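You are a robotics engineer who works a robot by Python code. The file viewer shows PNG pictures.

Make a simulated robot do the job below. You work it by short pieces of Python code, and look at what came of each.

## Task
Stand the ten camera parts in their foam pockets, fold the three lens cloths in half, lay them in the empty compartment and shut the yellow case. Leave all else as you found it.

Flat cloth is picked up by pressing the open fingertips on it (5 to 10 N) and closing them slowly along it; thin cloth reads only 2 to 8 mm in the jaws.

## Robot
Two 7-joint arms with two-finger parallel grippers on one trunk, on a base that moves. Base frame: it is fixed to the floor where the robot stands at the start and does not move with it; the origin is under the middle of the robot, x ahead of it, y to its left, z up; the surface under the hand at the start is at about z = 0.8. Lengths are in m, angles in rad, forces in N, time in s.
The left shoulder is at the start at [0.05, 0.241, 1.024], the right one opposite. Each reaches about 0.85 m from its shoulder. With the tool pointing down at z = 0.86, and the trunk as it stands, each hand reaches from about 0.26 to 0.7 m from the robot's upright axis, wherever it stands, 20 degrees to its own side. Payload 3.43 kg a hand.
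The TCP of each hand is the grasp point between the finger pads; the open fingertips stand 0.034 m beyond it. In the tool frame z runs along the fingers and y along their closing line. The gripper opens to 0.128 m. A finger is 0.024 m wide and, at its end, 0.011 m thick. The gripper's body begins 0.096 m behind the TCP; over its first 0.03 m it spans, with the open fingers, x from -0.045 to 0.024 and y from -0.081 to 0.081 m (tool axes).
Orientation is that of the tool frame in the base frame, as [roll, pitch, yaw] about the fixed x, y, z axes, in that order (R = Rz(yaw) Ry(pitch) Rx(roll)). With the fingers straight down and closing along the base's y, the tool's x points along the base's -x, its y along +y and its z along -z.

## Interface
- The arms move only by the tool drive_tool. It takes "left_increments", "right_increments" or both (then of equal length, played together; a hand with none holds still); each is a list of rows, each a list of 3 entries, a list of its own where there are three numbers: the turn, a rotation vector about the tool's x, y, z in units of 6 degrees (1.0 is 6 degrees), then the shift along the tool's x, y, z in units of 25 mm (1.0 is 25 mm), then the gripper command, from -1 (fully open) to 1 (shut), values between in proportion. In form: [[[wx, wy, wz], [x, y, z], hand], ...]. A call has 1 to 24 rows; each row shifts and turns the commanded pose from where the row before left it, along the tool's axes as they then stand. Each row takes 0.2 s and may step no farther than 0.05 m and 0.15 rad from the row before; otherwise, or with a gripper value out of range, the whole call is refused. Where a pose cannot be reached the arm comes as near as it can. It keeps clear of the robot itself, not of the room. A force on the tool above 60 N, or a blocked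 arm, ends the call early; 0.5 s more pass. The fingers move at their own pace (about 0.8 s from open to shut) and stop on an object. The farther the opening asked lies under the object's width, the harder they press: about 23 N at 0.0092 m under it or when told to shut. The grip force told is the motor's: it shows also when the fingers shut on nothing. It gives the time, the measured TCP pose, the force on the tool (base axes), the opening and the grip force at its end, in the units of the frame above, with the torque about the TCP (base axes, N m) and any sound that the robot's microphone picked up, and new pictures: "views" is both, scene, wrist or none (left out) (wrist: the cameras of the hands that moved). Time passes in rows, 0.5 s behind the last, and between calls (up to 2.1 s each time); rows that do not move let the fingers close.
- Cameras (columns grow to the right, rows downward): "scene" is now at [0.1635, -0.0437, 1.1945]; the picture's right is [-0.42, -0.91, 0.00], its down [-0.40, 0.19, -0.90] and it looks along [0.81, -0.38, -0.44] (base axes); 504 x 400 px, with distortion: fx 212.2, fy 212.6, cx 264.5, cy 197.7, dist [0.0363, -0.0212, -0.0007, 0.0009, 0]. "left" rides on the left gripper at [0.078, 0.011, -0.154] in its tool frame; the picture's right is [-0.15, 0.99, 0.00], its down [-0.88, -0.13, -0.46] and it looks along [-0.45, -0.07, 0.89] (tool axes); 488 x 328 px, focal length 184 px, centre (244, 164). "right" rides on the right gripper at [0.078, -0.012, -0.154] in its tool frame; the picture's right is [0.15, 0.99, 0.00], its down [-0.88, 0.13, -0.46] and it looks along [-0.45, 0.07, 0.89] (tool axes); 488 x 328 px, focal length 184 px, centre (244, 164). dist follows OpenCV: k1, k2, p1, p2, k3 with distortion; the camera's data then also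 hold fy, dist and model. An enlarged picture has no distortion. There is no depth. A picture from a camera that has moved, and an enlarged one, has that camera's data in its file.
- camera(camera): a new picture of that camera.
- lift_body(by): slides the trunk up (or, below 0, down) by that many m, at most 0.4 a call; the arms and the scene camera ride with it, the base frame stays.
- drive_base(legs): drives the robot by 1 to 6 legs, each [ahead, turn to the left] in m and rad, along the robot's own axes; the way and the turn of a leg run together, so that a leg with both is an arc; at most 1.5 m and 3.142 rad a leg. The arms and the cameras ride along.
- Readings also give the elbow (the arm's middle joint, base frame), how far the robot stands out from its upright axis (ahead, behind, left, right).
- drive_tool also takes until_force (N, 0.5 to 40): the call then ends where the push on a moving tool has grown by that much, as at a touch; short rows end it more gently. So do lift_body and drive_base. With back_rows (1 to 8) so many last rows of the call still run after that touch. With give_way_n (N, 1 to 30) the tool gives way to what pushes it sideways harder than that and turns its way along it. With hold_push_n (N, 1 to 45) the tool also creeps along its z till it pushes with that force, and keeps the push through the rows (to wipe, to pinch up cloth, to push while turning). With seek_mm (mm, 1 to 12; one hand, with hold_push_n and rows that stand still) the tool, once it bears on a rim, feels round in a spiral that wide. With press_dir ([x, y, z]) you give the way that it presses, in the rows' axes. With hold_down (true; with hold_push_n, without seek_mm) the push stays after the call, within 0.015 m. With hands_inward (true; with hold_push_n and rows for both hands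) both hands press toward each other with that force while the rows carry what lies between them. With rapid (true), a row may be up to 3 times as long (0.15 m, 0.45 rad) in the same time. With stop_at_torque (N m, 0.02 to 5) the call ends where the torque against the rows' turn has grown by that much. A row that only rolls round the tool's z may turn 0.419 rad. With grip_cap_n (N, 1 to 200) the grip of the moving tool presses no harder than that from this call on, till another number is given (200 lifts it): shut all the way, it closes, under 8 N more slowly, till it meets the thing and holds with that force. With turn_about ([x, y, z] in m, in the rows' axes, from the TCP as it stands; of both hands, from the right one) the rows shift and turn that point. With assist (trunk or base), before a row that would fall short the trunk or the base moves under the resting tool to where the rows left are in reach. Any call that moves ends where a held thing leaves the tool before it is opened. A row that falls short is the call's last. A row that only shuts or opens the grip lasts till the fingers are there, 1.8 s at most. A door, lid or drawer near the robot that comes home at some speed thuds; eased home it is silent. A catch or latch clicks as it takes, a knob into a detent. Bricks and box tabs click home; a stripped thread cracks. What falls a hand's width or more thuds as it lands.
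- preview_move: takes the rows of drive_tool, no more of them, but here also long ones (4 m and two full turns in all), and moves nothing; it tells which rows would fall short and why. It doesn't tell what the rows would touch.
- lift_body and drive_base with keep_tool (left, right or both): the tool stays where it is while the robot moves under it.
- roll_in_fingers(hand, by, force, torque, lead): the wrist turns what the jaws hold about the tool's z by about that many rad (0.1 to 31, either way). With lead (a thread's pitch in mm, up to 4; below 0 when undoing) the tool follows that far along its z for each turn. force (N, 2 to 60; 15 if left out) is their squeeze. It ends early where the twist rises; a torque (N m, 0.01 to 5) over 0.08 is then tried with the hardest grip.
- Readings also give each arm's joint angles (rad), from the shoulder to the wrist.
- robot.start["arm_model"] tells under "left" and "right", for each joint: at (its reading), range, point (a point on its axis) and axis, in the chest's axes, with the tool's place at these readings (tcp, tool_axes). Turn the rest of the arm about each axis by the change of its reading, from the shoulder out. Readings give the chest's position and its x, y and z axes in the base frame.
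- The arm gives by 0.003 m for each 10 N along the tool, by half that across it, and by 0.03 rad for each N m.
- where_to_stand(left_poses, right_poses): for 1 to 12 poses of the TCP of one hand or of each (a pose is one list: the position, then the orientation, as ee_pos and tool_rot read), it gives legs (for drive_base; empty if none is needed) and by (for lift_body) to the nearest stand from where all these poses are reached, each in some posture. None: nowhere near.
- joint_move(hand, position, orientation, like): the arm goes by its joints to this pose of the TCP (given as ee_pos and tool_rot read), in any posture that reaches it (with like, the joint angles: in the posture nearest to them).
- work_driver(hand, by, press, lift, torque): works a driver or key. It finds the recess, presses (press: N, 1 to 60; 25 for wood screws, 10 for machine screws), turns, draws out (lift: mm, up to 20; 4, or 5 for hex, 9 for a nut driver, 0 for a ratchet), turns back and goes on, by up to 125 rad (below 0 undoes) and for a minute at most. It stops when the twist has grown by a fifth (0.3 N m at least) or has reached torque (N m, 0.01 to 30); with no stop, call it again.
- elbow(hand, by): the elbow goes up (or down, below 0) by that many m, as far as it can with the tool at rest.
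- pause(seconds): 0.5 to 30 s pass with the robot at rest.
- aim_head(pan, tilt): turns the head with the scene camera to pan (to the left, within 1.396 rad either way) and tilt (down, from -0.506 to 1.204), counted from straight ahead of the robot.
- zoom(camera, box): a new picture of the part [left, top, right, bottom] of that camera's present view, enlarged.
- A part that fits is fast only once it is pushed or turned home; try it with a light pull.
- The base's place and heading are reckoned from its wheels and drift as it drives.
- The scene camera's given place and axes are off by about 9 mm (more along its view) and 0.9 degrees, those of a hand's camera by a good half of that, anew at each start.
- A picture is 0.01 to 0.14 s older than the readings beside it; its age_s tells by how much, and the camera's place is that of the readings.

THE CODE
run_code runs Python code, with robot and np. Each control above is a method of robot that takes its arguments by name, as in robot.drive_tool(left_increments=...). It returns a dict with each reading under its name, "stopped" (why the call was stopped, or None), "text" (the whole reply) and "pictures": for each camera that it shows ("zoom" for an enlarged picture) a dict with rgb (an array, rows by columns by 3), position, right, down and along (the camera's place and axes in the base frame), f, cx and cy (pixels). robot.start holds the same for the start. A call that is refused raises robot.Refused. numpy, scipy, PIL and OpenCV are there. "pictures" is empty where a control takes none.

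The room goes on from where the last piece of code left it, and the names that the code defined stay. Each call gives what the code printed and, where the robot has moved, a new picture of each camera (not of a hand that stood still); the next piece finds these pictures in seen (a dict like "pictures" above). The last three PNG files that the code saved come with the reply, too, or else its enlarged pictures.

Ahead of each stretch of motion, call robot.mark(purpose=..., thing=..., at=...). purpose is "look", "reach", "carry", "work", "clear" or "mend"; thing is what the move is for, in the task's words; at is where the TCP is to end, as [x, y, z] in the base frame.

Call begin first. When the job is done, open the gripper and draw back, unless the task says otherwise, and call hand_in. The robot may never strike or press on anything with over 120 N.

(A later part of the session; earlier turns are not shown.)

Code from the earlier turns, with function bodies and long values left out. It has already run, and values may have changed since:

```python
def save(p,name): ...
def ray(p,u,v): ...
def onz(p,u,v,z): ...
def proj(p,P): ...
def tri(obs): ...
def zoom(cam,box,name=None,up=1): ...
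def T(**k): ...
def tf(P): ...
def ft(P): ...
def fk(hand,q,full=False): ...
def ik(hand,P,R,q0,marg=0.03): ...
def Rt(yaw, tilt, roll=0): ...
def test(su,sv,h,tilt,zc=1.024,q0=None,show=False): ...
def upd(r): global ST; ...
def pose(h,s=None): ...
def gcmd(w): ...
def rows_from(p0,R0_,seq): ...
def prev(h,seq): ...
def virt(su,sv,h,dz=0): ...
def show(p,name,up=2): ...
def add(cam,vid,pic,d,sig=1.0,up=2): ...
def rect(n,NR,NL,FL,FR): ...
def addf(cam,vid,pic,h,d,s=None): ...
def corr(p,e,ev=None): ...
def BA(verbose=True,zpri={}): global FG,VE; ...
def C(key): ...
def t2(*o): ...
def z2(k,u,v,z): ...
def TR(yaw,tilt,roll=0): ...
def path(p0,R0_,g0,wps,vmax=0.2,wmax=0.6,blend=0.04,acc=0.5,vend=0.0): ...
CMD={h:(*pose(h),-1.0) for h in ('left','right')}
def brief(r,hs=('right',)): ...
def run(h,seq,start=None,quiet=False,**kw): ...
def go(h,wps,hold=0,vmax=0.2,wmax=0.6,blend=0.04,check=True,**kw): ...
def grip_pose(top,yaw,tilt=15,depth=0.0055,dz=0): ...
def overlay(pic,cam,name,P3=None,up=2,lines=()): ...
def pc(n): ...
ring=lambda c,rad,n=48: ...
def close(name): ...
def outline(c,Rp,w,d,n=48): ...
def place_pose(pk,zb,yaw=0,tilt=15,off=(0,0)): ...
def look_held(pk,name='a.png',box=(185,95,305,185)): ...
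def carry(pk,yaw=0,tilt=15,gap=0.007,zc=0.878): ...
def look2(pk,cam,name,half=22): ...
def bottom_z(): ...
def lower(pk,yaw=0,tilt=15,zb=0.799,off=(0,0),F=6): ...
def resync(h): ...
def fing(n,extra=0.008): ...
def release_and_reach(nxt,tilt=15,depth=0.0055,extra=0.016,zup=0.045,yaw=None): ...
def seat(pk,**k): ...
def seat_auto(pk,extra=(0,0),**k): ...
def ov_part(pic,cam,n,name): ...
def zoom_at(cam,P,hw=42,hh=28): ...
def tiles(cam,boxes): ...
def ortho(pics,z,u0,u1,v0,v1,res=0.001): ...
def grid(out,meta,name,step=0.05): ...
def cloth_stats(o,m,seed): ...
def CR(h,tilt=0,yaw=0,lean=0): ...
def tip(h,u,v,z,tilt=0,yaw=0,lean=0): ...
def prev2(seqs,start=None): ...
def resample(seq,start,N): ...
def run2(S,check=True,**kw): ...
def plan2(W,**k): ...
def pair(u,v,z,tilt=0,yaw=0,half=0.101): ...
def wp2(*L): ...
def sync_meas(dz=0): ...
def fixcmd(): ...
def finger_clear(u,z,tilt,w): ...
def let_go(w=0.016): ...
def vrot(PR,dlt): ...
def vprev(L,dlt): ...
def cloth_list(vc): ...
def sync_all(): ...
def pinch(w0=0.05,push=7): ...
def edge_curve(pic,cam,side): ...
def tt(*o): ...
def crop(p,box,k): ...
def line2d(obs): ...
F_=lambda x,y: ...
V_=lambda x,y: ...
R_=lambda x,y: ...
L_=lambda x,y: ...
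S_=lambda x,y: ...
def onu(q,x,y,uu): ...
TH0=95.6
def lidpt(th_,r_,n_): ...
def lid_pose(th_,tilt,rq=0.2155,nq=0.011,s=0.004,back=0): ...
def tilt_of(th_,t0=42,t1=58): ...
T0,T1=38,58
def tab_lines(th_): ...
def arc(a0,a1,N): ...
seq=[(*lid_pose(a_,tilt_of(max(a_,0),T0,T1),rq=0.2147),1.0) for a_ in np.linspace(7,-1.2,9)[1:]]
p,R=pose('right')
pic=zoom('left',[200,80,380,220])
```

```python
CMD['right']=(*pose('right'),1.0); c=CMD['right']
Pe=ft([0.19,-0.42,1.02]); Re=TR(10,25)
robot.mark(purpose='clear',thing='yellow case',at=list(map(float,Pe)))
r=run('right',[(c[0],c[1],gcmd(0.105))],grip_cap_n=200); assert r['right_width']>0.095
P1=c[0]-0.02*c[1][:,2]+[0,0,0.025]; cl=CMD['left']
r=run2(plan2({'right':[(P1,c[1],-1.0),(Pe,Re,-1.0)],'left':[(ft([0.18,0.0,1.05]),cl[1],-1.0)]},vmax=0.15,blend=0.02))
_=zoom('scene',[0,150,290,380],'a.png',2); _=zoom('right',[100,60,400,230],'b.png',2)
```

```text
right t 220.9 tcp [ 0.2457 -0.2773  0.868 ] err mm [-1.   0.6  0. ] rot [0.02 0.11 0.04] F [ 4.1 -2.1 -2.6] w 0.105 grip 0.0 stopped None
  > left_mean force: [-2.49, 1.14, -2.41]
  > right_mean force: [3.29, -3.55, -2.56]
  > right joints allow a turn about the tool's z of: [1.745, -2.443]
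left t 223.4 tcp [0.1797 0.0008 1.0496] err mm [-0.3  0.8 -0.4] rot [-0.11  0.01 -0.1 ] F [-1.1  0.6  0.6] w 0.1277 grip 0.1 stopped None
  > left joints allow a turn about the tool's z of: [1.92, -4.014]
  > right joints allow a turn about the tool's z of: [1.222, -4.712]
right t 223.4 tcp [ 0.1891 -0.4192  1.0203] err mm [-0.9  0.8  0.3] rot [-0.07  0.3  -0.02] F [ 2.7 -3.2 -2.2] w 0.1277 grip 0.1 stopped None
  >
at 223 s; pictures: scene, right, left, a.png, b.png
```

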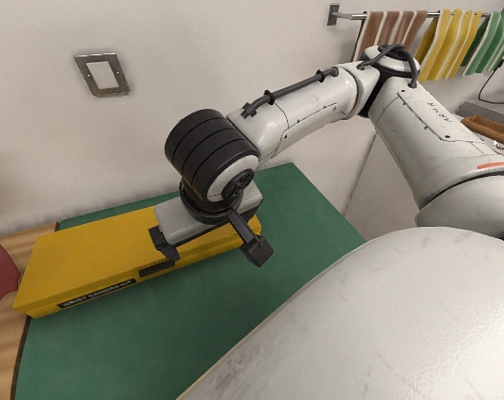

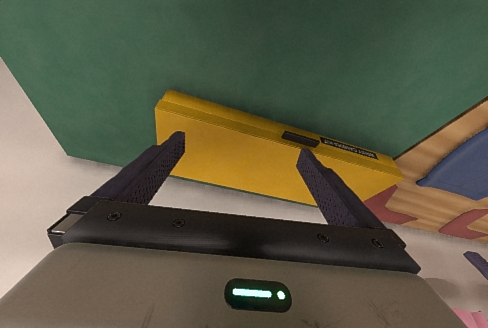

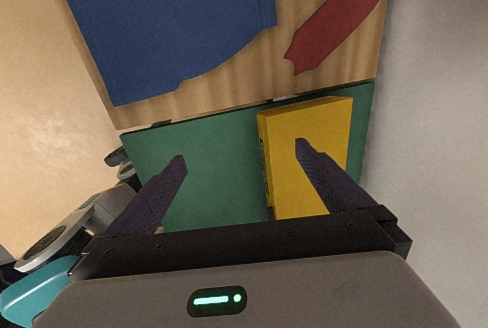

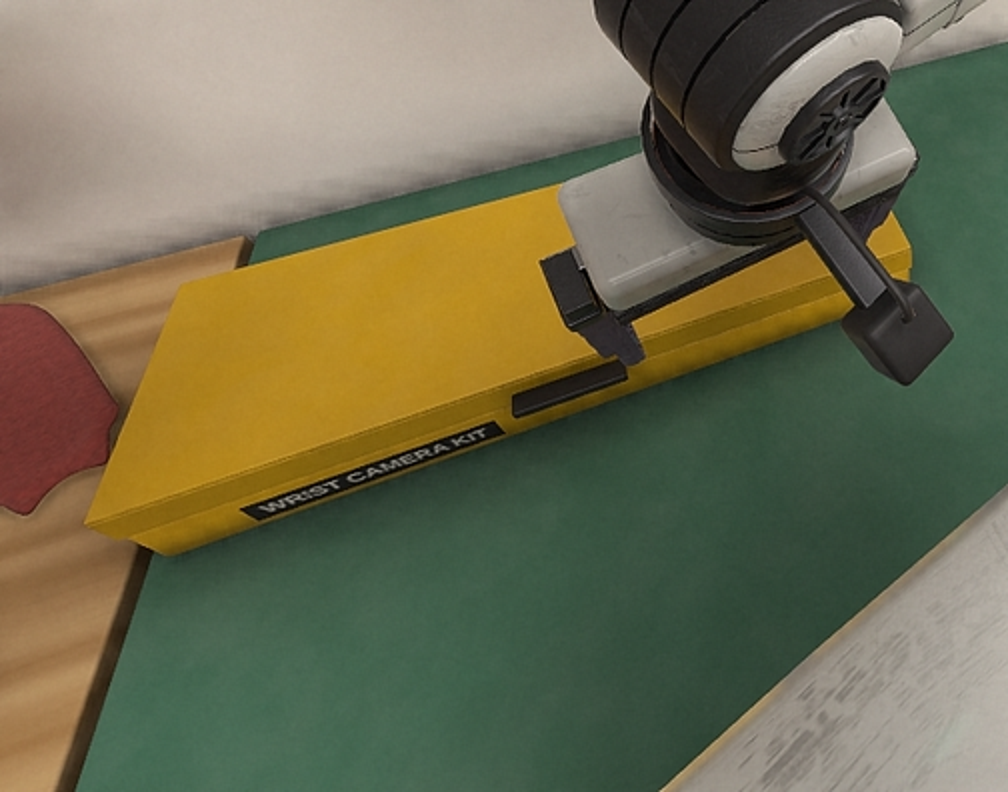

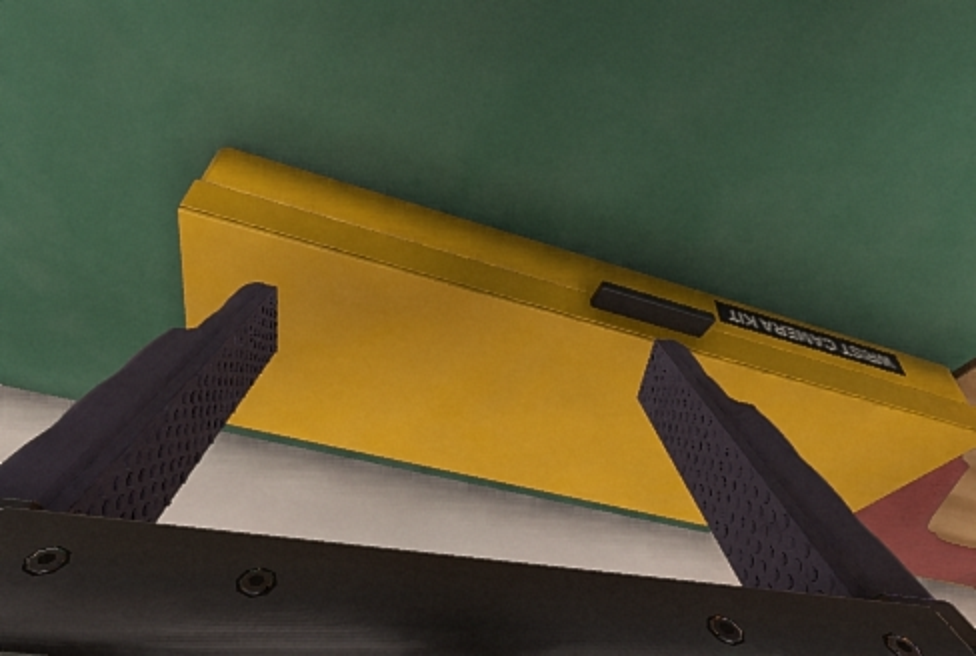

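Request:
hand_in()

```text
Handed in.
```

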